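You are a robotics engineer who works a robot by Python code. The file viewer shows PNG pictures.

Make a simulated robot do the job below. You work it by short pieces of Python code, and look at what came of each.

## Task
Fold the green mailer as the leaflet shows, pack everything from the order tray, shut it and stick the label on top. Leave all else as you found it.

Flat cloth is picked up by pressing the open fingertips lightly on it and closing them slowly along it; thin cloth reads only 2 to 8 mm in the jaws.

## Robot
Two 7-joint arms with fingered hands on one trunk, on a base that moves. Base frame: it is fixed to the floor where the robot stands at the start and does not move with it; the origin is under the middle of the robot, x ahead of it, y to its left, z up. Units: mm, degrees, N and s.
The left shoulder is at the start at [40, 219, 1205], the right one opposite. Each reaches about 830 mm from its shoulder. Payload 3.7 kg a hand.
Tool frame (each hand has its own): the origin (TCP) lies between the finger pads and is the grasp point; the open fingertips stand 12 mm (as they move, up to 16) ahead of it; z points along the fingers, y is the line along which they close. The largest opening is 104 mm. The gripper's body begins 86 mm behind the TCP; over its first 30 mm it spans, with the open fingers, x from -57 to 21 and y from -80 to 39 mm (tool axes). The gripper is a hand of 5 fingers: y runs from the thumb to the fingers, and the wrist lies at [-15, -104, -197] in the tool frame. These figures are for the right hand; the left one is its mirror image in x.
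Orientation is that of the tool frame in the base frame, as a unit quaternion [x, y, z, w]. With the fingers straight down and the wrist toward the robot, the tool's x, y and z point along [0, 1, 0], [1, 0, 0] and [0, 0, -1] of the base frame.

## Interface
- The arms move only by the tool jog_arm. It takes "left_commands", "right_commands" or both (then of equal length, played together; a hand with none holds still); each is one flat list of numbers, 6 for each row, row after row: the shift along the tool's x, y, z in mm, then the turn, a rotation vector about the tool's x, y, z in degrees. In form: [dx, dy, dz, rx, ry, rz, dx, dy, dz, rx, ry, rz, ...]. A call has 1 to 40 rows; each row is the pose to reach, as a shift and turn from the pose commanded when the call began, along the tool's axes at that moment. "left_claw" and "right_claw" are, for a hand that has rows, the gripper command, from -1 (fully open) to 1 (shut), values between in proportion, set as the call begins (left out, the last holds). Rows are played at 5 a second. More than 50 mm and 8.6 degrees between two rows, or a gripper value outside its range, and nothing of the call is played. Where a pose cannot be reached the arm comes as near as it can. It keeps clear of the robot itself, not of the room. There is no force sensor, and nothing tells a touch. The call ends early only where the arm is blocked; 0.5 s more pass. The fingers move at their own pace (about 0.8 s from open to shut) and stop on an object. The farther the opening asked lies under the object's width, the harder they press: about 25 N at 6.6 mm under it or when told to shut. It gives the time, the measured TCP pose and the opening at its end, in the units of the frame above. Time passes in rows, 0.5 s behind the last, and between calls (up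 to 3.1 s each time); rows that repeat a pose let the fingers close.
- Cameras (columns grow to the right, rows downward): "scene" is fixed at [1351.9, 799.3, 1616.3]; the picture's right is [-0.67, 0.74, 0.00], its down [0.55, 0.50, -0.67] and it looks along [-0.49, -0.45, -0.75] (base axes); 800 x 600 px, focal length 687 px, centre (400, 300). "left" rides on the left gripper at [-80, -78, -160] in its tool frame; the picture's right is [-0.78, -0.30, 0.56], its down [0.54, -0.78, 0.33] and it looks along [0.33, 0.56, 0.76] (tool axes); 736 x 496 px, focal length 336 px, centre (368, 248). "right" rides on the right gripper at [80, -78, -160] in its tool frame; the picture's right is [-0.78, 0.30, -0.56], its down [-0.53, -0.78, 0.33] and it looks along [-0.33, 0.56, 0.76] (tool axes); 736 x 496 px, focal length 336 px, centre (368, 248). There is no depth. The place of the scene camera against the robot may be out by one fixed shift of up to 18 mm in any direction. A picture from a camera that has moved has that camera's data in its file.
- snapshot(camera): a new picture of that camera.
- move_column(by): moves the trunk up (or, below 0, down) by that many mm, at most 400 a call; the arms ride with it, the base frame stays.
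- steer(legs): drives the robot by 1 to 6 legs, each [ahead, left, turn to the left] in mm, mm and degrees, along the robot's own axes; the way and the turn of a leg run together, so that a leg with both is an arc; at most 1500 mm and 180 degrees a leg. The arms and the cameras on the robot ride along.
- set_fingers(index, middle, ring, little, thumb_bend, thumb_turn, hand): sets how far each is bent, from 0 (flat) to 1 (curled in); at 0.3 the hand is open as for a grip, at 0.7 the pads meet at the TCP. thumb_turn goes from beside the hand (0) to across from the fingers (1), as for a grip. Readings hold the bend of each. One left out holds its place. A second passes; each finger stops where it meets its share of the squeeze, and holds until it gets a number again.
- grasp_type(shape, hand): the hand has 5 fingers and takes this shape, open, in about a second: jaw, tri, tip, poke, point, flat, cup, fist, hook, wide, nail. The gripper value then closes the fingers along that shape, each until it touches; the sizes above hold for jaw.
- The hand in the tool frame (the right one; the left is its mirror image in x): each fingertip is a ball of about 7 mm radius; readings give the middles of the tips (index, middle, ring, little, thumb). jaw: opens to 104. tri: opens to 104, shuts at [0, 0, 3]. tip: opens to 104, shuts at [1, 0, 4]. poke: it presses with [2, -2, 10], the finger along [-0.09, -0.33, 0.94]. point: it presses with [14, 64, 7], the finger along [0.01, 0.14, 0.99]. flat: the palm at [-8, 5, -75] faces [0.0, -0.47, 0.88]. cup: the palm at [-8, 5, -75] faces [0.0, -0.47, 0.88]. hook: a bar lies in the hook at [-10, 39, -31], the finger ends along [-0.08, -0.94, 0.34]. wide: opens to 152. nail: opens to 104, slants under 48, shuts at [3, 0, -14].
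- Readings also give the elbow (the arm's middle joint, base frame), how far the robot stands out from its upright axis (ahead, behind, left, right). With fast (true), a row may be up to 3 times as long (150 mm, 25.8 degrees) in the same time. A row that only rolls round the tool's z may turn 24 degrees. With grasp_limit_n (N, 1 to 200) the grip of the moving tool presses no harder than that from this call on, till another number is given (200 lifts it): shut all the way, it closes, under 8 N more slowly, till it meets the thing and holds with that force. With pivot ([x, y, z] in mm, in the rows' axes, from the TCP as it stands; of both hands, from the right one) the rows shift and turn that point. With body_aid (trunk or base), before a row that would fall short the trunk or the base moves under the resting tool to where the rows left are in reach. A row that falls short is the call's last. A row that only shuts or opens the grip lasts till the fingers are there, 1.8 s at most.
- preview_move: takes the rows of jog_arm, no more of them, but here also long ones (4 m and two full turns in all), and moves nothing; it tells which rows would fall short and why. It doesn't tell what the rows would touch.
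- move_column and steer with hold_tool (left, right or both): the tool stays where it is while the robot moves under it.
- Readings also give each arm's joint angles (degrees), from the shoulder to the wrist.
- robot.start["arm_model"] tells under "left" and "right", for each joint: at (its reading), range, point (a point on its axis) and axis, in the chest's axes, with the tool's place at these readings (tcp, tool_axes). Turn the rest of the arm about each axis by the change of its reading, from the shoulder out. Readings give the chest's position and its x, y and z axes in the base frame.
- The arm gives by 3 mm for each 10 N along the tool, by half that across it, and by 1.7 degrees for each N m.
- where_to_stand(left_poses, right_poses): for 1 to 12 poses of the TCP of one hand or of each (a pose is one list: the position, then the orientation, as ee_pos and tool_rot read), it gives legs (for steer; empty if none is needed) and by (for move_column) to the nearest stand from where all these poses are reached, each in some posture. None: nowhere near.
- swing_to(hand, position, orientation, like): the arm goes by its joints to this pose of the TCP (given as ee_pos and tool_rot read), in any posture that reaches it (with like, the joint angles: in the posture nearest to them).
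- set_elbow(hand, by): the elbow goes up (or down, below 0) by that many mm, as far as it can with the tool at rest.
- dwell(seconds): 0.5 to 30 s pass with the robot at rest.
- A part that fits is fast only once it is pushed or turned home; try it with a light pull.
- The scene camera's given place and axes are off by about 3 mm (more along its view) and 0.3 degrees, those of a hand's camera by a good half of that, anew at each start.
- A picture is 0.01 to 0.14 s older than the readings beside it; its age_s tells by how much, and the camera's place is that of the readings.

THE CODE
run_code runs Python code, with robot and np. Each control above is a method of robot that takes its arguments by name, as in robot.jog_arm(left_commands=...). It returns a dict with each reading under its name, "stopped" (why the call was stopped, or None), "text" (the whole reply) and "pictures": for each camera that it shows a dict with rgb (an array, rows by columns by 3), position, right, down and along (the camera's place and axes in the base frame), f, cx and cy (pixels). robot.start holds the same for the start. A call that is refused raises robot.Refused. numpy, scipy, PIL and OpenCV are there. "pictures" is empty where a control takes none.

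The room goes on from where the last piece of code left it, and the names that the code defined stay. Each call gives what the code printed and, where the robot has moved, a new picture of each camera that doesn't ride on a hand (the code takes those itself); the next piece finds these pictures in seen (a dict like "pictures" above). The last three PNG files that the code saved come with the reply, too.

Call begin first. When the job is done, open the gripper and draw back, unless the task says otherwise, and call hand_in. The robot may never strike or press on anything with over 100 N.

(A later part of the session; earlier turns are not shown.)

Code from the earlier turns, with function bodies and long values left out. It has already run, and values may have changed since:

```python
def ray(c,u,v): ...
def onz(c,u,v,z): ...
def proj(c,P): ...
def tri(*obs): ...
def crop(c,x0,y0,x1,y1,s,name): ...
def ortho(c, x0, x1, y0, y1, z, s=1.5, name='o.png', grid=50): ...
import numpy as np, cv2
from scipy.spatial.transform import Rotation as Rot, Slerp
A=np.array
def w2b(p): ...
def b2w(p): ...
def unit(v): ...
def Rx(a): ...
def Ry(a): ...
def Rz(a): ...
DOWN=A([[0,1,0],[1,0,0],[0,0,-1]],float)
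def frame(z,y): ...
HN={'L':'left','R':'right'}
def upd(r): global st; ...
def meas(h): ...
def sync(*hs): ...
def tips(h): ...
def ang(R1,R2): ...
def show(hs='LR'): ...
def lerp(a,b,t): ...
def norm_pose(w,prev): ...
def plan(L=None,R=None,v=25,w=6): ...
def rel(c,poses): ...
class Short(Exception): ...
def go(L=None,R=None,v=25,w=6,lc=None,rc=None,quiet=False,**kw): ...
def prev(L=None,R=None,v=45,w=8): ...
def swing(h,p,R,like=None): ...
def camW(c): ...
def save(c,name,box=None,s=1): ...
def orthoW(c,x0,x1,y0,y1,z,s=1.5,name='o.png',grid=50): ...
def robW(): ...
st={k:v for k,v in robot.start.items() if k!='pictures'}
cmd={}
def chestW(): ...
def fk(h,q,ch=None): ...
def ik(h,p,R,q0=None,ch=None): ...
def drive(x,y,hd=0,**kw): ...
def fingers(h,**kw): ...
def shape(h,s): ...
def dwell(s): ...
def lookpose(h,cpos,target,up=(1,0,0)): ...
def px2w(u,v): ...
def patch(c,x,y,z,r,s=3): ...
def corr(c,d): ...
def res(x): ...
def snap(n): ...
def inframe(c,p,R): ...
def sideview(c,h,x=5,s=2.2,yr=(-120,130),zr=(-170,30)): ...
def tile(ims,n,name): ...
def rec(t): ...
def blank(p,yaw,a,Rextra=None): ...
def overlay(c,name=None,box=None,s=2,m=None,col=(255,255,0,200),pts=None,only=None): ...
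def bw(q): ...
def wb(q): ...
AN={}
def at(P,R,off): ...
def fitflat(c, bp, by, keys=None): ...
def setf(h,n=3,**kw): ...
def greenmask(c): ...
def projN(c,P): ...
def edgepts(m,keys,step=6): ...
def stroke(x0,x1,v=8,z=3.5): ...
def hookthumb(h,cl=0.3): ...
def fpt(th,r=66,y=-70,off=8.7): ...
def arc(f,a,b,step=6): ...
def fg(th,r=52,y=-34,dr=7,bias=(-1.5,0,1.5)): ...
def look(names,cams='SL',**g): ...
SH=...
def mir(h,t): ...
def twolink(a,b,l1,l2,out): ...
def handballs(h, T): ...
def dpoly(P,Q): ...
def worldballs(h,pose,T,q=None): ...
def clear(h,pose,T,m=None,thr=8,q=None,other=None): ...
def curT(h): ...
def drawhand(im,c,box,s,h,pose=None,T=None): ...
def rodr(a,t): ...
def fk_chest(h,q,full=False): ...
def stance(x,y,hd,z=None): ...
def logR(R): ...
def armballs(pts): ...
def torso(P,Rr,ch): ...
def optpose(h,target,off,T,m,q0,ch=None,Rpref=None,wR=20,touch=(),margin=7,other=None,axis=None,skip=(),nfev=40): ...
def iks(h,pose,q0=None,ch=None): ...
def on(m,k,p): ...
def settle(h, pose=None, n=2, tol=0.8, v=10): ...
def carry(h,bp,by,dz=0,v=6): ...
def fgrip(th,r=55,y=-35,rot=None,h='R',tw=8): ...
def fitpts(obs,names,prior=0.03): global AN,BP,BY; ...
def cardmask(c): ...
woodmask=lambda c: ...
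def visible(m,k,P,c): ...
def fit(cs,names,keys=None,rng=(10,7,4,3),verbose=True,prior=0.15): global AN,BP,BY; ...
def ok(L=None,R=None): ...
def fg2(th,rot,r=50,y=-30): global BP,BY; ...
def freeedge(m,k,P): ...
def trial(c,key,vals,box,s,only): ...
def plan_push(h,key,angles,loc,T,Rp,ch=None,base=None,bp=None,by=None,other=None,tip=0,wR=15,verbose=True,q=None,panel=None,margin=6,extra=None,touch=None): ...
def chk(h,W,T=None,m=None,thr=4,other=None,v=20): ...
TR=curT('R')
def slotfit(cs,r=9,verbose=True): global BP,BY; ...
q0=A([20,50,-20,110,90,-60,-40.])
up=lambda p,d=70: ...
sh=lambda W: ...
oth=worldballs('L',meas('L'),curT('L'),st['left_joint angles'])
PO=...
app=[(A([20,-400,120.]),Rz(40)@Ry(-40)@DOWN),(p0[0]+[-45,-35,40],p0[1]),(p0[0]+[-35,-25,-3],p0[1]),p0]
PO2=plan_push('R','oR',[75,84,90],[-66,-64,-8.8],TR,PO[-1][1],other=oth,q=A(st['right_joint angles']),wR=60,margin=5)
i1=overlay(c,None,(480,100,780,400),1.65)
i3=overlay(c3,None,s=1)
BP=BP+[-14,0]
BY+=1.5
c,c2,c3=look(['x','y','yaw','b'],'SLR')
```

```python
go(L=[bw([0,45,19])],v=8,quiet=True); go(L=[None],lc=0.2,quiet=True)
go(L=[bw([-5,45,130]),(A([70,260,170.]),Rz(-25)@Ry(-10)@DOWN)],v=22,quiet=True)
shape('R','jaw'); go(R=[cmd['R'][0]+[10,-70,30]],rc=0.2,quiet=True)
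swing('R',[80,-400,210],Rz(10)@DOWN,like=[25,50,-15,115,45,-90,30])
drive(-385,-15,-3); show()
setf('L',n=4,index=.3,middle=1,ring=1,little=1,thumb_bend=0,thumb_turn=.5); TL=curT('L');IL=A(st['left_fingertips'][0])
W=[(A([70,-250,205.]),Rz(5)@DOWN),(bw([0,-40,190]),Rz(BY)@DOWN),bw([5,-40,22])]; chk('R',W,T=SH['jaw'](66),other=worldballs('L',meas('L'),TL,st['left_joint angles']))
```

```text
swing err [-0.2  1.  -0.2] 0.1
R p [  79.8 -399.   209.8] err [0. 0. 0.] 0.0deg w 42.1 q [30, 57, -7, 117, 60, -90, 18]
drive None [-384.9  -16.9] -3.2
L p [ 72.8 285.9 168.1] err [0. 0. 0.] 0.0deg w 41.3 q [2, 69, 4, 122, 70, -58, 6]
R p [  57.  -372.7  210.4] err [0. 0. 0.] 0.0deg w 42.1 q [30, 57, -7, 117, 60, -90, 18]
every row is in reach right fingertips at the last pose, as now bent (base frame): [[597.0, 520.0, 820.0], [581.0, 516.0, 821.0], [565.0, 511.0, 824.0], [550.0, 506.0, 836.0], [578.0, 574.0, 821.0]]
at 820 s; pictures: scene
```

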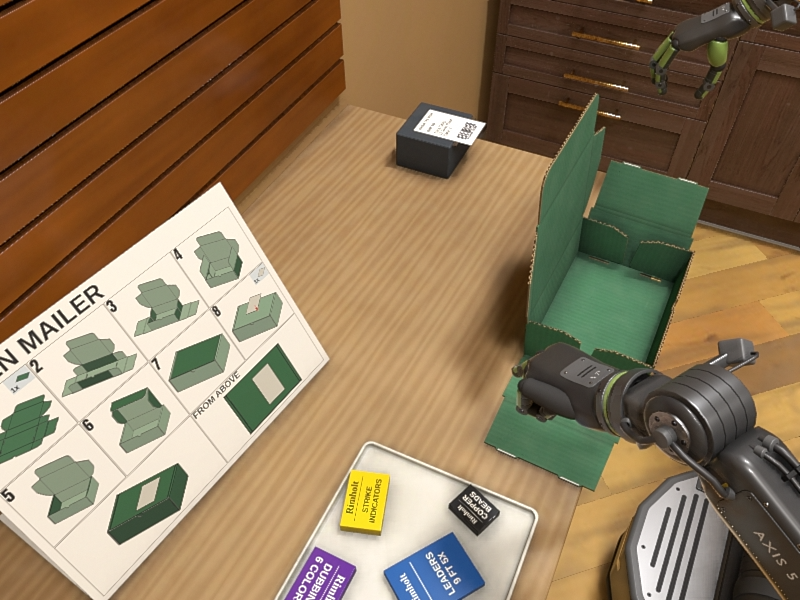

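```python
go(R=W,v=22,rc=-0.25,quiet=True); go(R=[bw([5,-40,14])],v=5,quiet=True); go(R=[bw([5,-40,7])],v=4)
c,c2,c3=look(['b'],'SLR');slotfit([c,c2,c3])
tile([trial(c3,'feL',[86,90,94],(0,0,300,300),2,['feL','slotaL','slotbL']),trial(c2,'beL',[86,90,94],(400,40,700,340),2,['beL','slotaL'])],2,'r.png')
oth=worldballs('R',meas('R'),curT('R'),st['right_joint angles'])
Rl=Rz(-35)@Ry(-62)@DOWN
PO=plan_push('L','oL',[-8,10,28,45,62,75,84,89],lambda t:[-68,64,-14 if t<20 else -11 if t<40 else -9],TL,Rl,other=oth,q=A([-20,40,-20,90,60,30,-40.]),wR=40,margin=5)
p0=PO[0]; app=[(A([0,330,120.]),Rz(-40)@Ry(-40)@DOWN),(p0[0]+[-45,35,40],p0[1]),(p0[0]+[-35,25,-3],p0[1]),p0]
chk('L',app,other=oth); print(ok(L=app+PO)[:200])
```

```text
R p [ 59.8 -73.1  13. ] err [0.5 0.2 6. ] 0.3deg w 65.2 q [53, 26, -82, 109, 19, -86, 81]
fit b=84.8 n 297 med 0.59
slots 3 [ 56.6 -32.2] -3.0 res 1.1
  -8 0.9 [-21. 182. -70.] [ 0.72 -0.51 -0.47] [-13  45 -42  81  31  56   1] oL/indM:1 sL/indM:3
  10 0.6 [-21. 186. -50.] [ 0.72 -0.51 -0.47] [-16  47 -38  86  31  53   1] oL/indM:3
  28 0.6 [-21. 183. -27.] [ 0.72 -0.51 -0.47] [-19  49 -35  92  32  50   0] oL/indM:3 oL/indT:3
  45 0.6 [-21. 173.  -9.] [ 0.72 -0.51 -0.47] [-21  50 -32  98  33  46  -2] oL/indT:0 oL/indM:2
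  62 0.6 [-22. 159.   5.] [ 0.72 -0.51 -0.47] [-23  49 -31 102  34  42  -4] oL/indT:0 oL/indM:3
  75 0.6 [-23. 146.  12.] [ 0.72 -0.51 -0.47] [-23  48 -30 104  33  40  -5] oL/indT:1 oL/indM:4
  84 0.6 [-23. 137.  15.] [ 0.72 -0.51 -0.47] [-24  46 -29 105  33  38  -6] oL/indT:0
  89 0.6 [-23. 131.  16.] [ 0.72 -0.51 -0.47] [-24  46 -29 106  33  37  -7] oL/indT:0
every row is in reach left fingertips at the last pose, as now bent (base frame): [[792.0, 672.0, 781.0], [833.0, 747.0, 753.0], [849.0, 747.0, 754.0], [861.0, 747.0, 756.0], [759.0, 779.0, 681.0]]
every row is in reach left fingertips at the last pose, as now bent (base frame): [[742.0, 659.0, 867.0], [783.0, 734.0, 839.0], [799.0, 735.0, 840.0], [811.0, 735.0, 842.0], [709.0, 767.0, 767.0]]
at 826 s; pictures: scene, r.png
```

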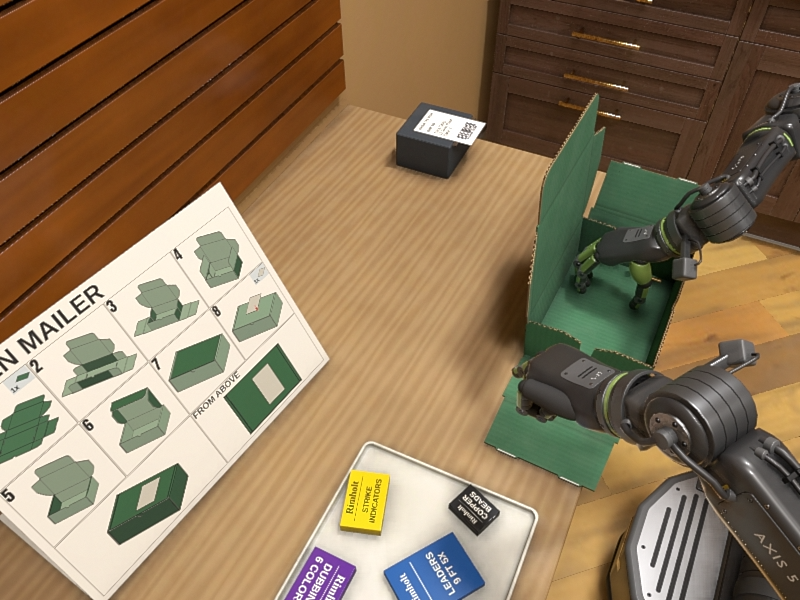

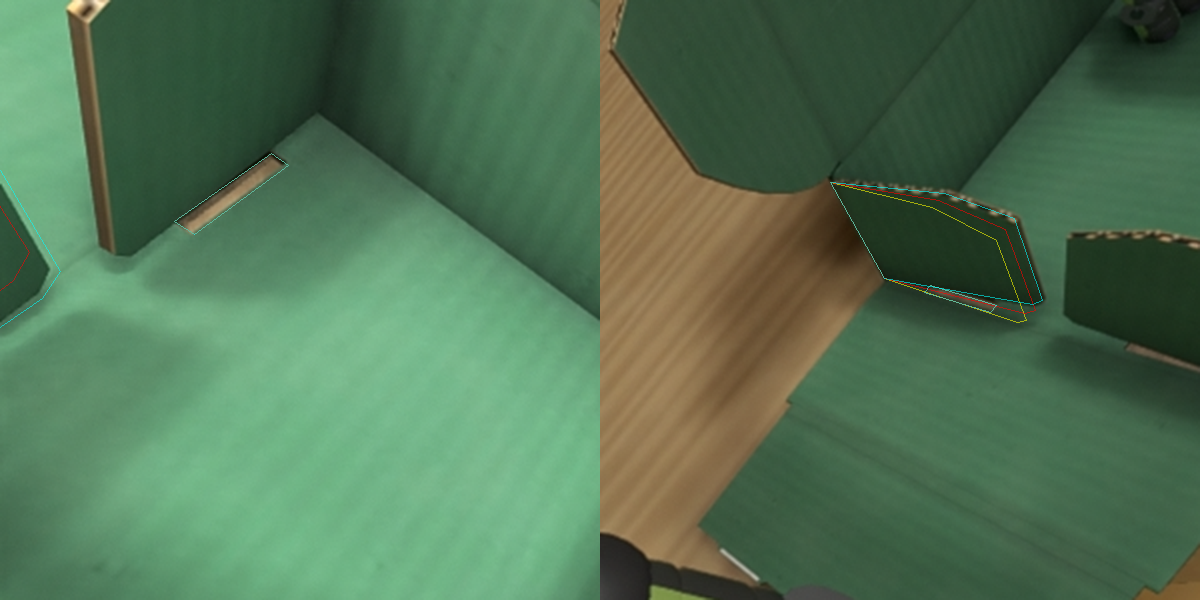

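```python
AN.update(feL=93,beL=94)
Rn=Rz(BY)@Rz(-72)@Ry(4)@DOWN
P1=plan_push('L','feL',[103,92],[-58,54,8.5],TL,Rn,other=oth,q=q0,wR=200,margin=4)
P2=plan_push('L','beL',[103,92],[58,54,8.5],TL,Rn,other=oth,q=q0,wR=200,margin=4)
W=[up(P1[0],50)]; print(ok(L=W+P1+P2)[:100])
go(L=W,v=20,quiet=True); e=meas('L')[0]-cmd['L'][0]; print(e)
go(L=sh([P1[0]]),v=12,quiet=True);go(L=sh([P1[1],P1[0]]),v=3,quiet=True)
go(L=sh([up(P1[0],35),up(P2[0],35),P2[0]]),v=12,quiet=True);go(L=sh([P2[1],P2[0]]),v=3,quiet=True); go(L=sh([up(P2[0],60)]),v=15)
go(L=[(A([70,280,170.]),Rz(-40)@Ry(-15)@DOWN)],v=25,quiet=True)
AN.update(feL=90,beL=90);c,c2,c3=look(['b'],'SLR')
tile([trial(c2,'feL',[86,90,94],(436,40,736,340),2,['feL','slotbL']),trial(c2,'beL',[86,90,94],(436,40,736,340),2,['beL','slotaL'])],2,'r.png')
```

```text
103 2.7 [ 17. 130.  71.] [-0.02  0.07 -1.  ] [ 29  47 -34 116  72 -78 -27] feL/indM:-4 feL/indT:0
  92 2.6 [ 20. 140.  72.] [-0.02  0.07 -1.  ] [ 29  48 -34 115  73 -78 -28] feL/indM:-4 feL/indT:0
  103 8.1 [ 89. 126.  70.] [ 0.    0.07 -1.  ] [ 40  41 -40 100  73 -77 -33] beL/indM:-4 dL/palm:-3 dL/litP:-1 beL/indT:0
  92 5.1 [ 87. 136.  70.] [ 0.01  0.08 -1.  ] [ 39  43 -38 101  73 -77 -34] beL/indM:-3 dL/palm:-2 beL/indT:0 dL/litP:1
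every row is in reach left fingertips at the last pose, as now bent (base frame): [[743.0, 556.0, 86
[-0.49644217 -0.12570058  0.28153305]
L p [ 90.  126.  131.2] err [ 0.2 -0.   1.6] 0.1deg w 134.9 q [46, 40, -36, 103, 76, -85, -28]
fit b=84.1 n 314 med 0.58
at 842 s; pictures: scene, r.png
```

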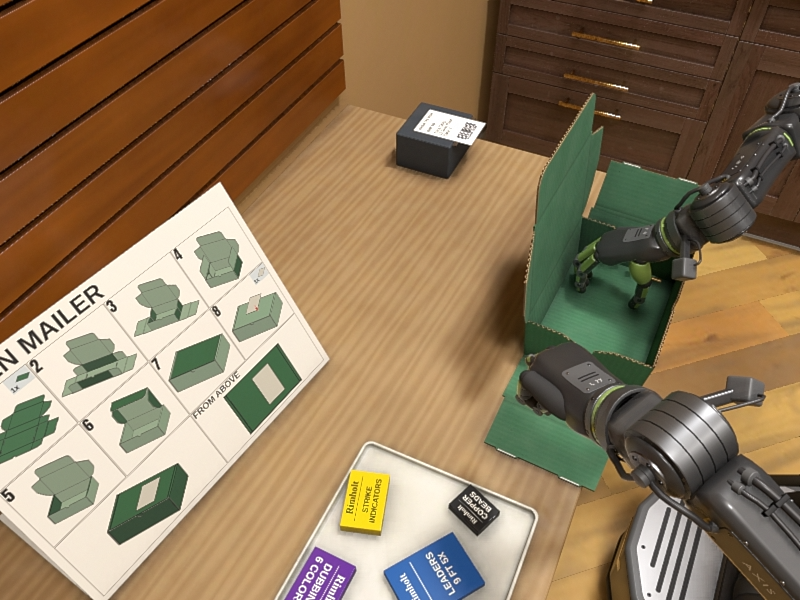

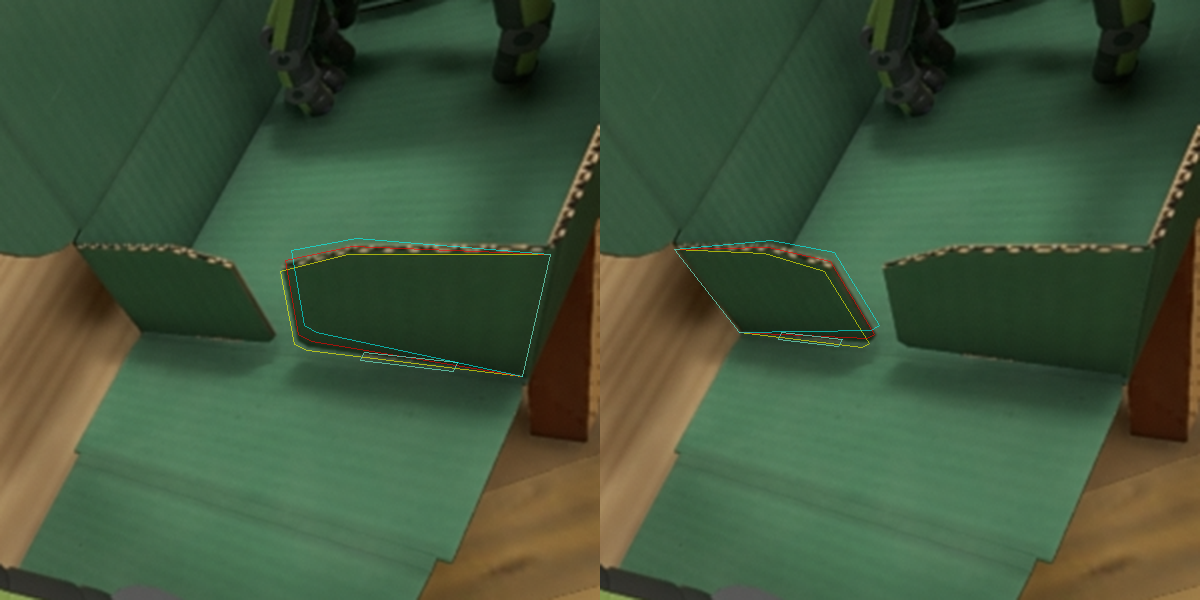

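```python
AN.update(feL=89,beL=89)
go(L=app[:3],v=25,w=7); print(tips('L')[0].round(1))
go(L=[app[3]],v=8,quiet=True)
go(L=PO[1:],v=6,w=3); print(st['left_fingertips'][0])
AN['oL']=88;c,c2,c3=snap('S'),snap('L'),snap('R'); fit([c,c2],['x','y','yaw','oL','b'],rng=(10,7,4))
i1=overlay(c,None,(460,180,760,480),1.65);i3=overlay(c2,None,s=1)
tile([i3,i1],2,'r.png')
```

```text
L p [-54.9 209.  -72.1] err [0.9 1.5 1.1] 0.4deg w 134.9 q [-26, 5, 23, 81, 131, -69, -127]
[-35.1 186.9 -23.8]
L p [-24.2 131.9  17.3] err [-0.7  0.7  0.9] 0.5deg w 134.0 q [-32, 7, 9, 107, 129, -44, -120]
[-7.1, 56.8, 3.7]
fit x=56.1 y=-33.3 yaw=-2.6 oL=89.6 b=84.3 n 279 med 0.55
at 852 s; pictures: scene, r.png
```

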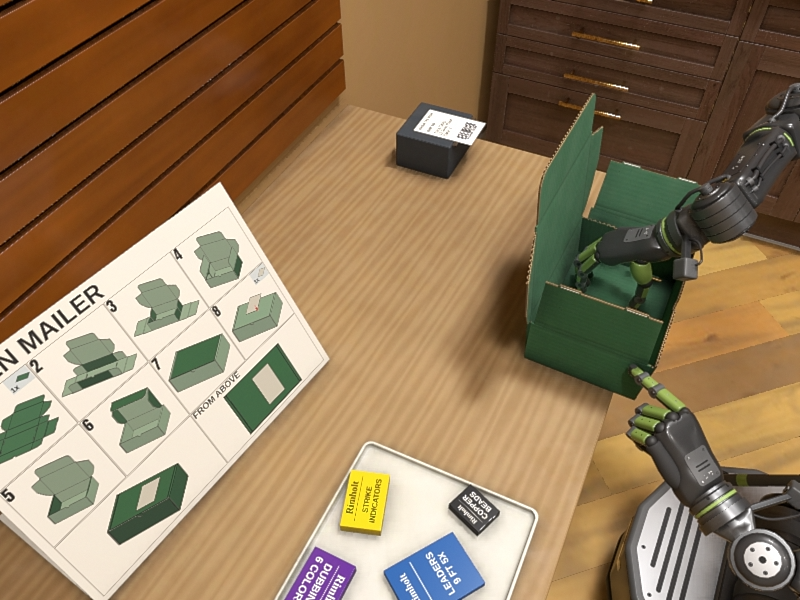

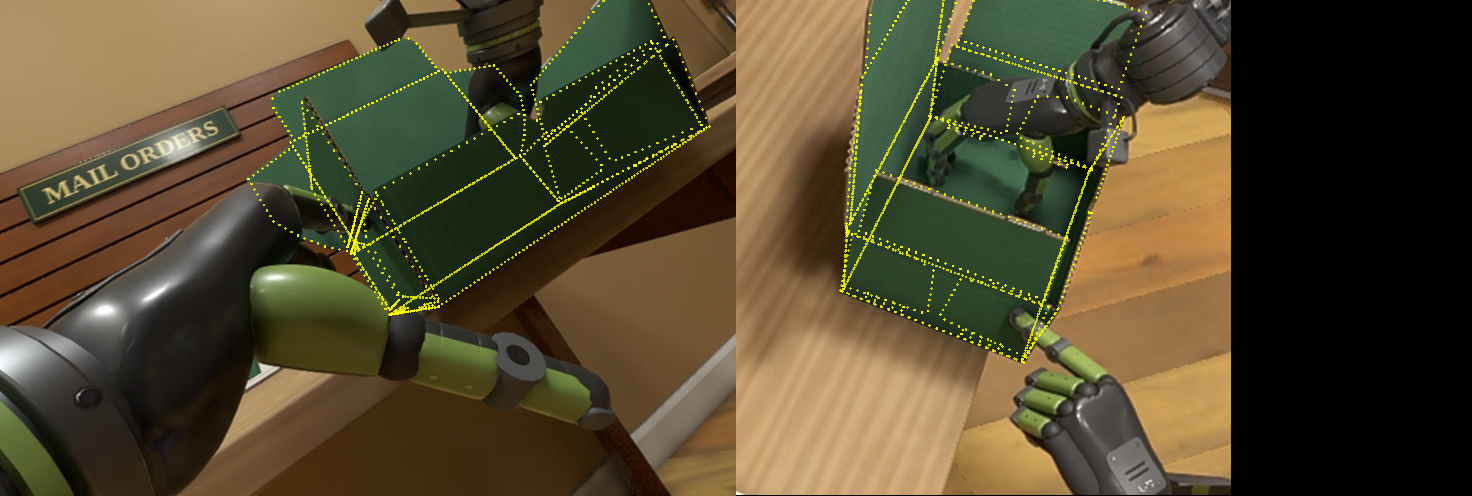

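```python
dwell(25)
go(L=PO[::-1][1:5],v=6,quiet=True)
go(L=[cmd['L'][0]+[-45,45,0],(A([-30,330,110.]),Rz(-35)@Ry(-45)@DOWN)],v=20,quiet=True)
AN['oL']=67;c=snap('S');fit([c],['oL'],rng=(10,7,4))
shape('L','jaw')
def rollpose(h,psi,o=90,xb=-10):
    s=1 if h=='L' else -1
    a={**AN,'o'+h:o,'s'+h:psi/2,'i'+h:psi/2}; m=blank([0,0],0,a)
    r=np.interp(psi,[0,90,180],[65,58,52])
    F=on(m,'i'+h,[0,s*r,-8.6]); F[1]*=s
    zo=np.interp(psi,[0,45,90,110,135,180],[72,60,42,36,32,28]); gap=np.interp(psi,[0,45,90,110,120],[45,10,4,2,0])
    T_=A([0,136.5+gap+(90-o)*1.9,zo+(o-90)*.35])
    d=F-T_; D=np.linalg.norm(d); y=d/D; z=A([0,-y[2],y[1]])
    P=(F+T_)/2-3*z; P[0]=xb
    M=A([1,s,1]); R=Rz(BY)@frame(z*M,y*M)
    return (bw(P*M),R),D-14,a
for psi,o in ((0,62),(0,76),(0,90),(20,90),(45,90),(70,90),(90,90),(110,90),(135,90),(160,90),(180,90)):
    p,w,a=rollpose('L',psi,o); q,cs=iks('L',p,q0=[10,55,0,100,100,-60,-50])
    print(psi,o,wb(p[0]).round(),round(w),p[1][:,2].round(2),q.round().astype(int),cs,clear('L',p,SH['jaw'](w-1),blank(BP,BY,a),thr=4,q=q,other=oth),'|',clear('R',meas('R'),curT('R'),{k:v for k,v in blank(BP,BY,a).items() if 'iL' in k},thr=12).replace('table','')[:0])
```

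```text
fit oL=67.7 n 166 med 0.58
0 62 [-10. 223.  97.] 59 [-0.04 -0.92 -0.39] [  24   35  -14   56  140 -101  -99] 0.4 tray/wrist:-13 tray/fore:-8 iL/indT:0 iL/midT:0 iL/midM:2 iL/rinT:2 iL/indM:4 | 
0 76 [-10. 193. 107.] 71 [-0.04 -0.91 -0.42] [ 22  34 -14  64 139 -94 -96] 0.4 iL/indT:0 iL/midT:0 iL/rinT:2 tray/wrist:3 | 
0 90 [-10. 162. 113.] 77 [-0.04 -0.87 -0.49] [ 20  32 -12  73 131 -89 -90] 0.3 iL/midT:-1 iL/indT:0 iL/rinT:2 | 
20 90 [-10. 142. 109.] 83 [-0.04 -0.84 -0.54] [ 20  31 -13  77 128 -85 -88] 0.3 iL/midT:-1 iL/indT:0 iL/rinT:3 | 
45 90 [-10. 120.  99.] 81 [-0.04 -0.79 -0.62] [ 21  33 -18  81 125 -80 -87] 0.3 iL/midT:-1 iL/indT:0 iL/rinT:3 | 
70 90 [-10. 109.  84.] 82 [-0.03 -0.66 -0.75] [ 22  33 -21  86 114 -76 -80] 0.3 iL/indT:-1 iL/midT:-1 iL/rinT:3 | 
90 90 [-10. 104.  70.] 77 [-0.03 -0.56 -0.83] [ 23  34 -23  89 107 -75 -75] 0.3 iL/indT:-1 iL/midT:-1 iL/rinT:3 | 
110 90 [-10. 104.  57.] 67 [-0.02 -0.44 -0.9 ] [ 26  35 -27  91 100 -74 -70] 0.3 iL/indT:-1 iL/midT:-1 iL/rinT:3 oL/thT:3 | 
135 90 [-10. 107.  43.] 48 [-0.01 -0.27 -0.96] [ 30  36 -33  94  91 -74 -63] 0.3 iL/indT:-1 iL/midT:-1 oL/thT:1 feL/thT:2 iL/rinT:2 | 
160 90 [-10. 116.  34.] 28 [-0.   -0.08 -1.  ] [ 34  36 -38  96  82 -77 -55] 0.3 iL/indT:-1 iL/midT:-1 iL/rinT:1 oL/thT:1 feL/thT:2 oL/thM:3 | 
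180 90 [-10. 124.  30.] 10 [ 0.    0.04 -1.  ] [ 36  36 -41  97  76 -80 -51] 0.3 iL/indT:0 iL/midT:0 oL/thT:0 iL/rinT:1 feL/thT:2 iL/indM:3 iL/litT:3 oL/thM:3 |
at 884 s; pictures: scene
```

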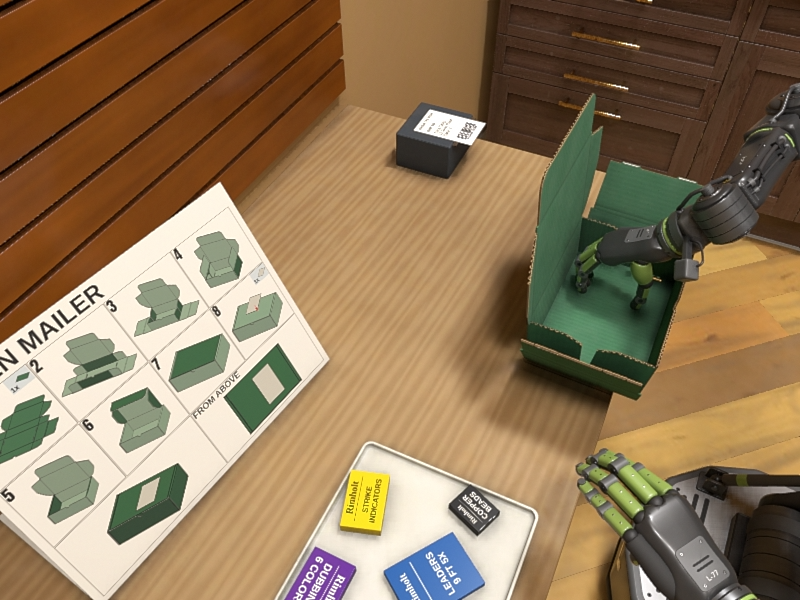

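```python
def rollpose(h,psi,o=90,xb=-10):
    s=1 if h=='L' else -1
    a={**AN,'o'+h:o,'s'+h:psi/2,'i'+h:psi/2}; m=blank([0,0],0,a)
    r=np.interp(psi,[0,90,180],[64,58,52])
    F=on(m,'i'+h,[0,s*r,-8.6]); F[1]*=s
    if psi<=90:
        t=np.radians(np.interp(psi,[0,45,70,90],[48,46,40,33.5])); D=92; T_=F+D*A([0,np.cos(t),-np.sin(t)])
    else:
        T_=A([0,136.5+np.interp(psi,[90,110,120],[4,2,0]),np.interp(psi,[90,110,135,180],[42,36,32,28])])
    d=F-T_; D=np.linalg.norm(d); y=d/D; z=A([0,-y[2],y[1]])
    P=(F+T_)/2-3*z; P[0]=xb
    M=A([1,s,1]); R=Rz(BY)@frame(z*M,y*M)
    return (bw(P*M),R),D-14,a
claw=lambda w:float(np.clip(1-w/52,-1,1))
seq=[(0,60),(0,70),(6,79),(16,86),(30,89),(45,90),(60,90),(75,90),(90,90)]
PR=[rollpose('L',*s)[0] for s in seq]
for s,p in zip(seq,PR): print(s,clear('L',p,SH['jaw'](77),blank(BP,BY,rollpose('L',*s)[2]),thr=5,other=oth))
app=[(PR[0][0]+[0,70,50],Rz(20)@PR[0][1]),(PR[0][0]+[0,15,0],PR[0][1])]
chk('L',app,T=SH['jaw'](77),other=oth); print(ok(L=app+PR)[:200])
```

```text
(0, 60) iL/indT:0 iL/midM:0 iL/midT:0 iL/rinT:1 iL/rinM:2 iL/indM:3
(0, 70) iL/indT:0 iL/midT:0 iL/rinT:1 iL/midM:2 iL/indM:4 iL/rinM:4
(6, 79) iL/indT:0 iL/midT:0 iL/rinT:2 iL/midM:3
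(16, 86) iL/midT:-1 iL/indT:0 iL/rinT:2
(30, 89) iL/midT:-1 iL/indT:0 iL/rinT:3
(45, 90) iL/midT:-1 iL/indT:0 iL/rinT:3
(60, 90) iL/midT:-1 iL/indT:0 iL/rinT:3
(75, 90) iL/indT:-1 iL/midT:-1 iL/rinT:3
(90, 90) iL/indT:-1 iL/midT:-1 iL/rinT:3
every row is in reach left fingertips at the last pose, as now bent (base frame): [[828.0, 631.0, 937.0], [830.0, 614.0, 937.0], [838.0, 599.0, 940.0], [858.0, 588.0, 948.0], [907.0, 645.0, 851.0]]
every row is in reach left fingertips at the last pose, as now bent (base frame): [[672.0, 590.0, 900.0], [674.0, 573.0, 901.0], [680.0, 557.0, 904.0], [698.0, 547.0, 916.0], [769.0, 609.0, 838.0]]
at 886 s; pictures: scene
```

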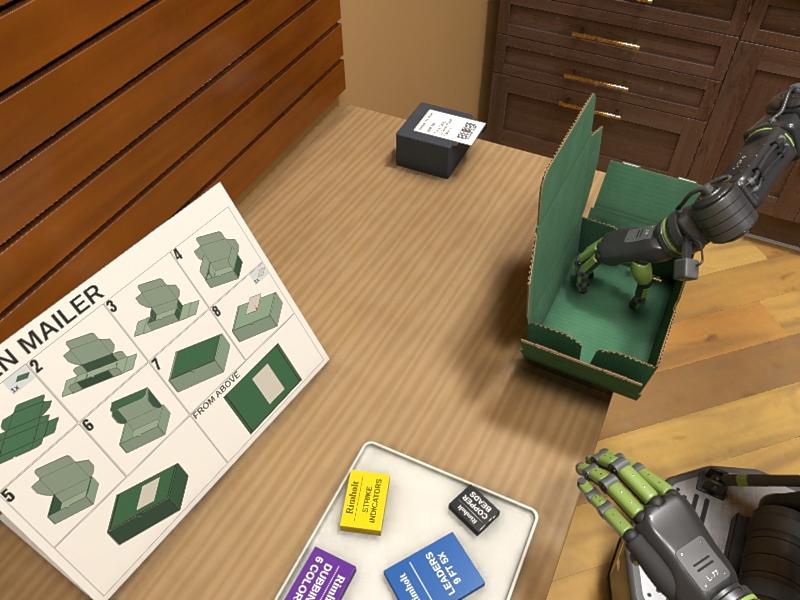

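```python
go(L=app,v=22,w=7,lc=claw(78)); print(st['left_fingertips'])
go(L=PR,v=6,w=3); print(st['left_fingertips'])
AN.update(oL=89,sL=45,iL=45);c,c2,c3=snap('S'),snap('L'),snap('R')
tile([overlay(c2,None,s=1),overlay(c,None,(460,200,700,440),2.07)],2,'r.png'); overlay(c3,'a.png',s=1)
```

```text
L p [ 57.2 222.9  94.3] err [ 0.1 -2.   0.7] 0.1deg w 76.2 q [24, 44, -17, 66, 132, -94, -94]
[[-6.1, 46.5, 3.9], [10.9, 46.2, 4.0], [27.4, 46.8, 0.0], [42.7, 47.8, -14.2], [-0.2, -47.5, 3.3]]
L p [50.9 72.4 70.7] err [0.  0.2 1. ] 0.3deg w 77.5 q [26, 38, -30, 90, 112, -70, -76]
[[-6.1, 46.5, 3.9], [11.6, 46.5, 4.1], [27.4, 46.8, 0.0], [42.7, 47.8, -14.2], [-0.2, -47.5, 3.3]]
at 898 s; pictures: scene, r.png, a.png
```

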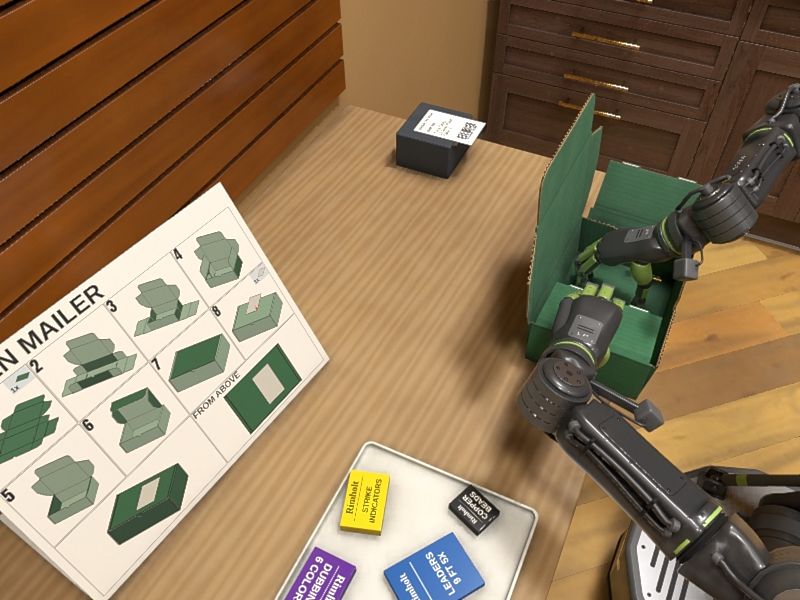

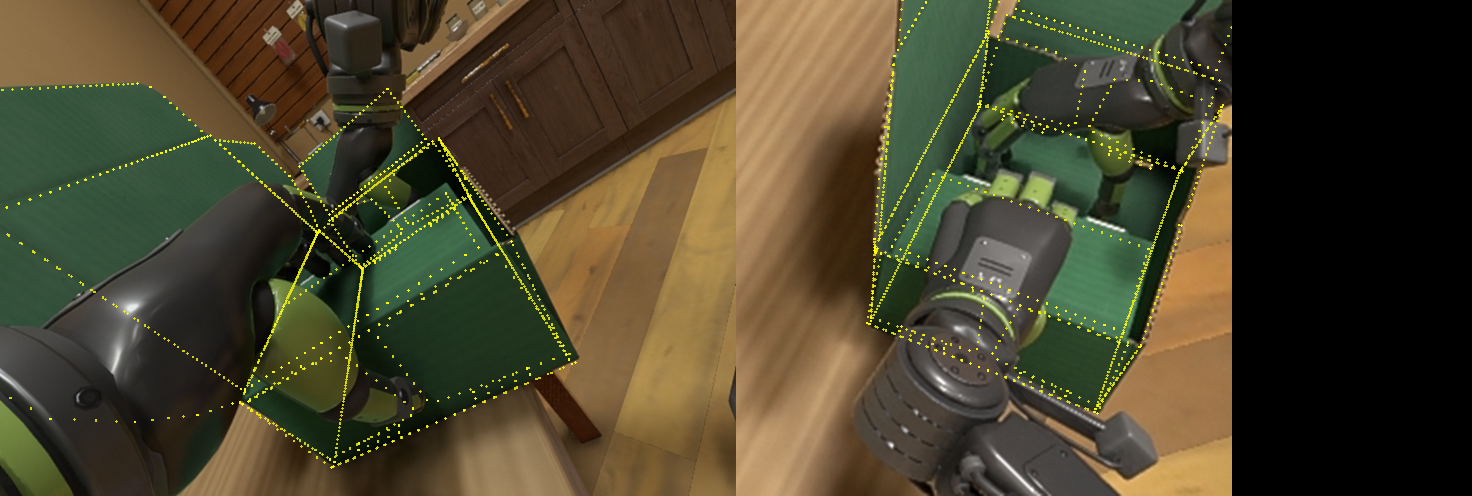

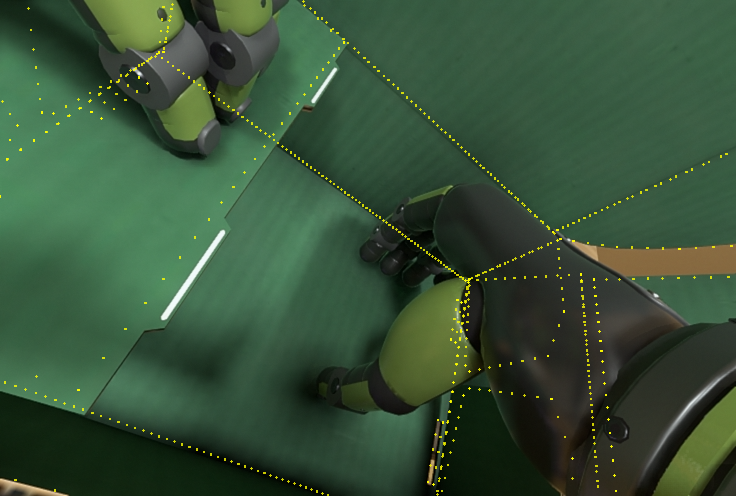

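```python
fit([c,c2],['x','y','yaw'],rng=(5,4,3))
def rollsteps(h,psis,bias=(0,0,0)):
    for psi in psis:
        p,w,a=rollpose(h,psi)
        go(**{h:[(p[0]+bias,p[1])]},v=8,w=4,quiet=True)
        go(**{h:[None],h.lower()+'c':claw(w)},quiet=True)
        t=A([wb(x) for x in tips(h)]); print(psi,round(w),st[HN[h]+'_width'],'mid',t[1].round(1),'th',t[4].round(1),'err',(meas(h)[0]-cmd[h][0]).round(1))
    AN.update(a)
rollsteps('L',[100,110,118,126,134,142,150])
c,c2,c3=snap('S'),snap('L'),snap('R')
tile([overlay(c2,None,s=1),overlay(c3,None,s=1)],2,'r.png')
```

```text
fit x=55.9 y=-34.4 yaw=-2.4 n 309 med 0.65
100 72 71.6 mid [ 1.  65.2 80.5] th [ -9.3 137.5  39.4] err [-0.1  0.1 -0.1]
110 67 65.8 mid [ 1.6 63.8 70.9] th [ -9.1 137.2  36.5] err [ 0.9 -0.9  0.3]
118 60 60.0 mid [ 0.  67.3 63.4] th [-11.  136.8  34.2] err [-0.6  0.1 -0.2]
126 55 55.1 mid [ 0.8 68.2 55.9] th [ -9.8 134.7  33.9] err [-0.1 -2.4  0.2]
134 49 49.9 mid [ 0.9 73.1 49.4] th [-11.1 135.2  33.8] err [-0.4 -1.1  1. ]
142 43 44.4 mid [ 1.5 78.3 42.7] th [-11.  135.8  30.6] err [-0.4 -1.2 -0.9]
150 36 29.8 mid [ 0.  92.9 37.5] th [-12.1 134.8  32.6] err [-0.7  2.3 -0.1]
at 910 s; pictures: scene, r.png
```

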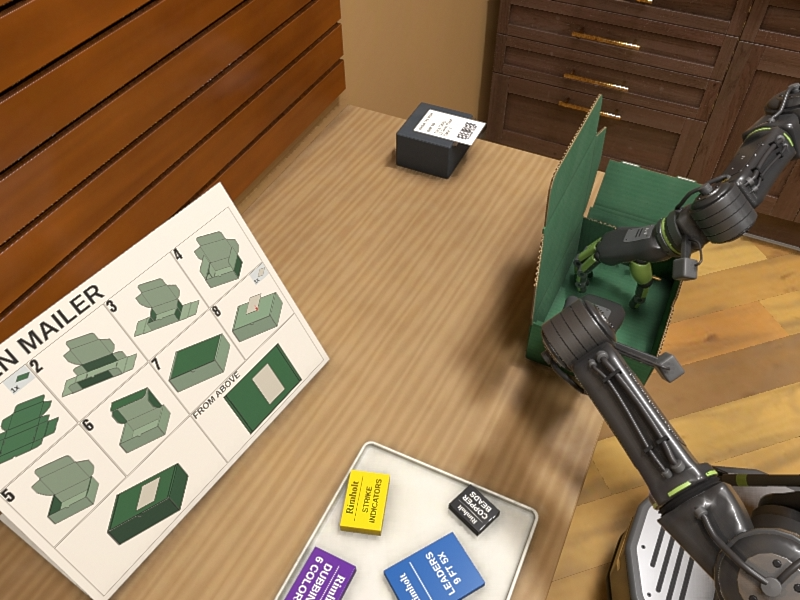

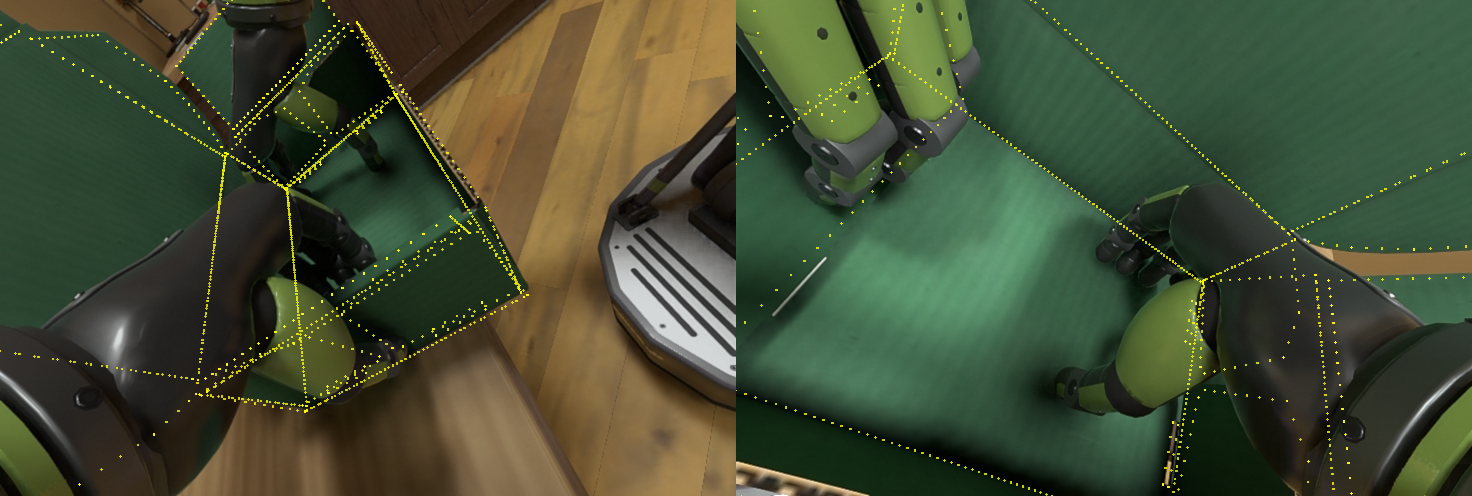

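```python
rollsteps('L',[160,170,180],bias=Rz(BY)@A([0,-1.5,0]))
go(L=[None]*3,lc=1,quiet=True); print(st['left_width'],A([wb(x) for x in tips('L')]).round(1).tolist())
AN['b']=88;c,c2,c3=snap('S'),snap('L'),snap('R')
tile([overlay(c2,None,s=1),save(c3,None,(0,0,368,248),2)],2,'r.png')
```

```text
160 28 26.4 mid [ 1.8 96.2 31.4] th [ -9.1 132.3  30.4] err [ 0.8  1.  -1.2]
170 19 23.4 mid [  0.2 100.8  29.6] th [-10.4 135.3  29.8] err [-0.3  0.4  0.2]
180 10 21.2 mid [ 0.1 98.8 29.2] th [-11.7 132.8  31.9] err [-1.3 -5.1  2.3]
21.1 [[-16.5, 99.7, 29.2], [-0.2, 99.2, 29.6], [15.3, 100.5, 32.1], [32.0, 101.6, 44.4], [-11.7, 132.8, 31.9]]
at 916 s; pictures: scene, r.png
```

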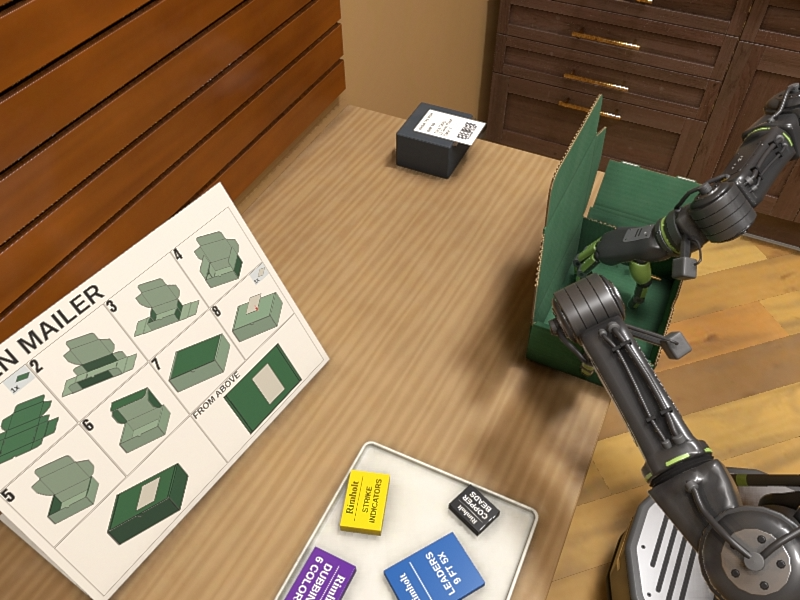

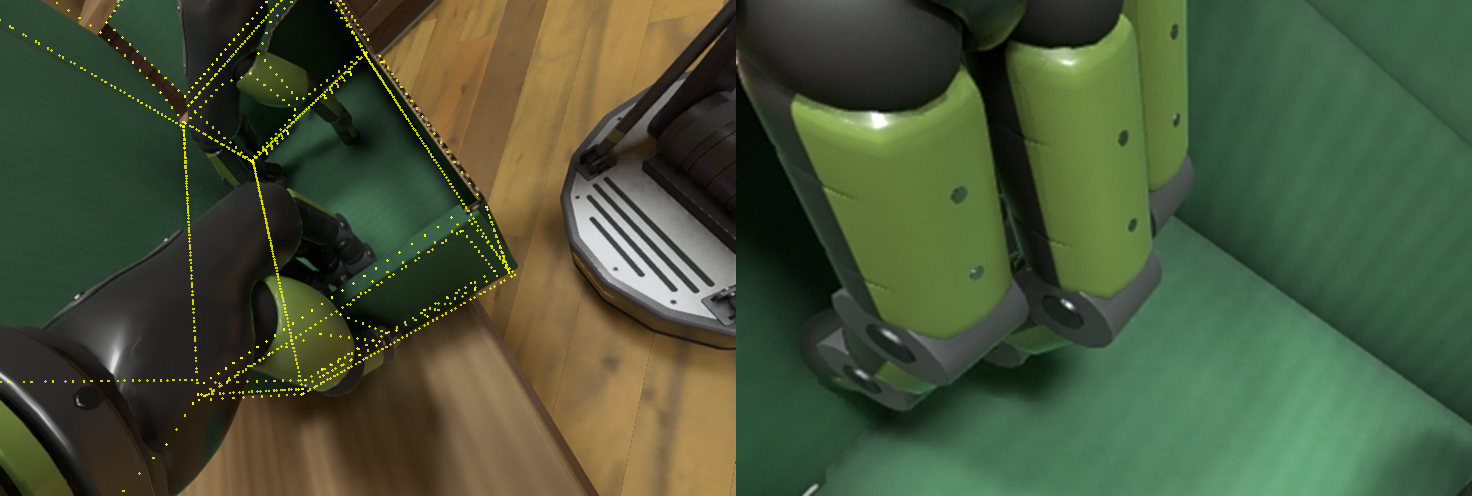

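```python
go(L=[cmd['L'][0]+Rz(BY)@A([0,-4,1])],v=3); show('R')
AN.update(sL=83,iL=83,oL=91);c,c2,c3=snap('S'),snap('L'),snap('R'); fit([c,c2],['x','y','yaw','b'],rng=(5,4,3))
print(A([wb(x) for x in tips('L')]).round(1).tolist())
tile([overlay(c3,None,(0,150,240,390),3,only=['iL','slotaL','slotbL','base']),overlay(c2,None,(320,130,560,370),3,only=['iL','oL','sL','f','base'])],2,'r.png')
```

```text
L p [49.7 83.1 32.6] err [-1.2 -1.6  1.1] 0.1deg w 20.1 q [41, 39, -49, 98, 80, -75, -48]
R p [ 61.1 -74.1  14.1] err [ 1.8 -0.8  7.1] 0.4deg w 65.0 q [53, 26, -82, 109, 19, -86, 81]
fit x=54.7 y=-36.3 yaw=-1.6 b=86.0 n 187 med 0.44
[[-13.5, 102.4, 28.9], [2.4, 102.3, 28.9], [18.0, 102.0, 32.2], [34.5, 102.6, 44.0], [-8.9, 134.4, 31.8]]
at 917 s; pictures: scene, r.png
```

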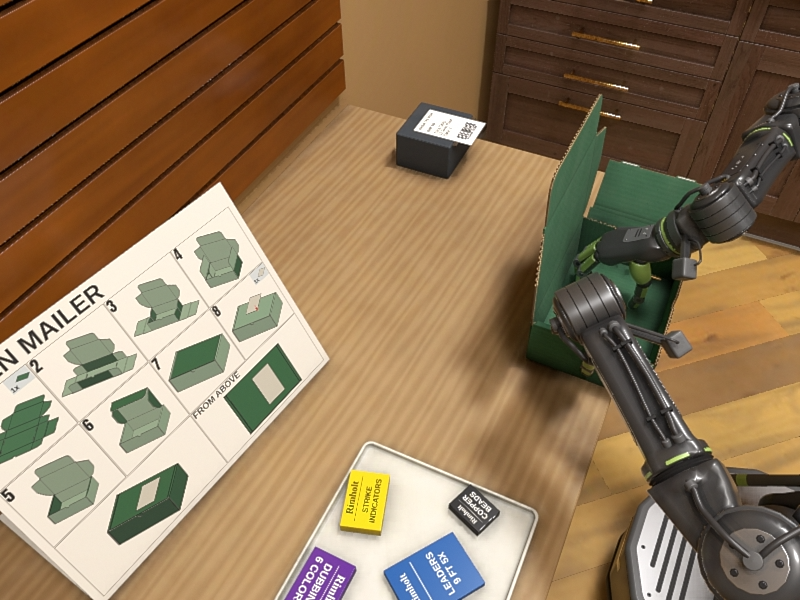

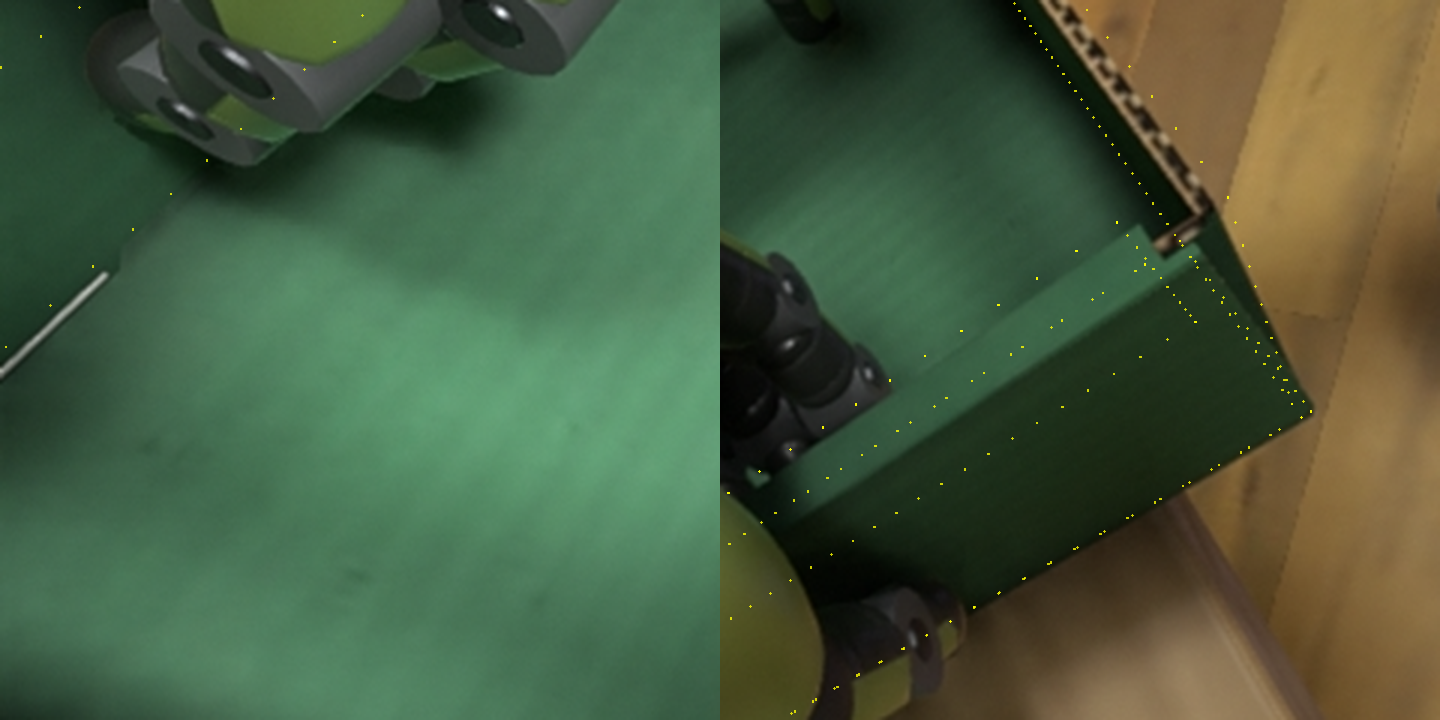

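```python
for uv in ((35.7,241),(0,276)): print('tab',wb(onz(c3,*uv,2.7)).round(1))
def onx(c,u,v,x):
    cb=inframe(c,A([*BP,0]),Rz(BY)); o,d=ray(cb,u,v); return o+d*(x-o[0])/d[0]
for nm,(u,v),x in (('strip inner corner',(1140,225),-78),('strip outer corner',(1165,258),-78),('outer top corner',(1197,245),-83),('outer foot',(1314,410),-83),('front top',(1213,208),-83)):
    print(nm,onx(c2,320+(u-720)/3,130+v/3,x).round(1))
tile([save(c2,None,(440,180,520,260),8),save(c,None,(600,330,680,410),8)],2,'r.png')
```

```text
tab [-30.5 102.    2.7]
tab [-46.7 101.7   2.7]
strip inner corner [-78.   95.4  35.9]
strip outer corner [-78.   99.2  27.7]
outer top corner [-83.   68.6 -31.2]
outer foot [-83.  113.3 -44.2]
front top [-83.  261.9 318.6]
at 917 s; pictures: r.png
```

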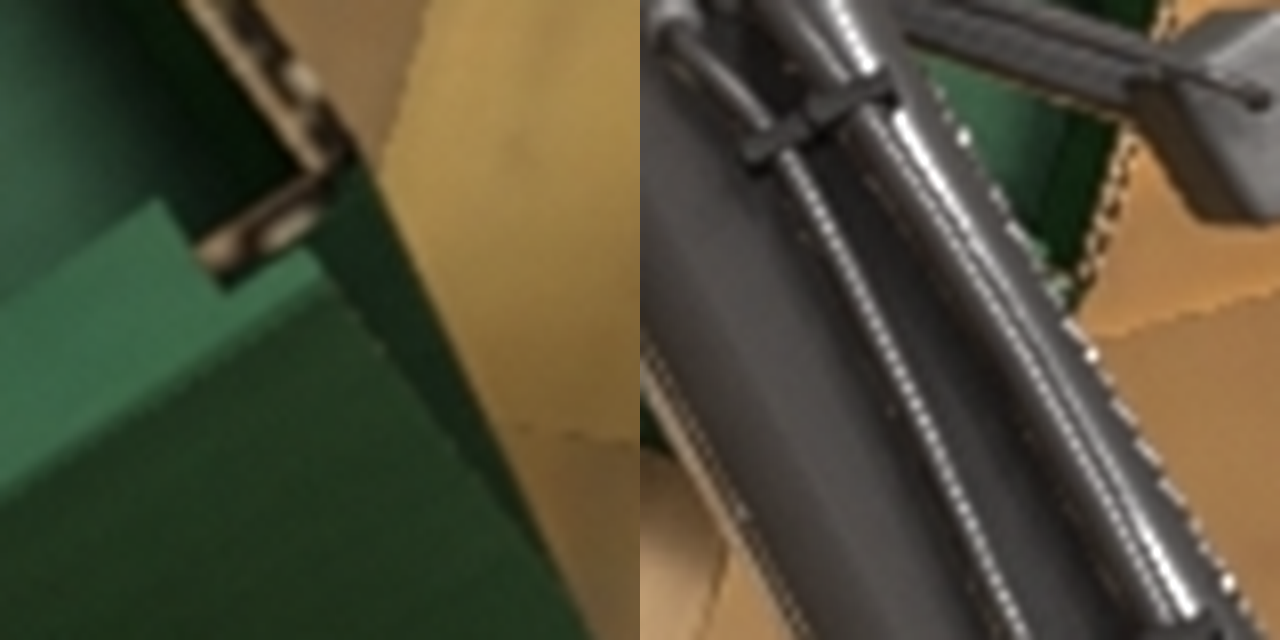

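```python
def rotabout(pose,pt,axis,deg):
    Rr=Rot.from_rotvec(unit(axis)*np.radians(deg)).as_matrix(); return (pt+Rr@(pose[0]-pt),Rr@pose[1])
xb=Rz(BY)@A([1,0,0.])
base_pose=cmd['L']; pv=tips('L')[4]-Rz(BY)@A([0,7.5,0])
for d in (3,6,9,12):
    go(L=[rotabout(base_pose,pv,xb,-d),None],v=4,w=2,quiet=True)
    t=A([wb(x) for x in tips('L')]); print(d,st['left_width'],t[1].round(1),t[4].round(1),(meas('L')[0]-cmd['L'][0]).round(1))
    if st['left_width']<12: break
c,c2,c3=snap('S'),snap('L'),snap('R')
tile([overlay(c3,None,(0,100,300,400),2,only=['slotaL','slotbL','base']),overlay(c2,None,(300,100,600,400),2,only=['base'])],2,'r.png')
```

```text
3 19.5 [  2.8 104.6  29.6] [ -8.7 135.3  30.9] [-1.1 -0.6  0.6]
6 19.3 [  3.3 106.8  31.2] [ -8.  136.3  31.1] [-0.6  1.6  1.2]
9 19.1 [  3.8 106.9  31.8] [ -7.1 135.3  31.3] [0.2 1.2 0.8]
12 18.3 [  3.6 106.5  31.6] [ -7.6 132.2  30.6] [-0.1  0.8  0.2]
at 921 s; pictures: scene, r.png
```

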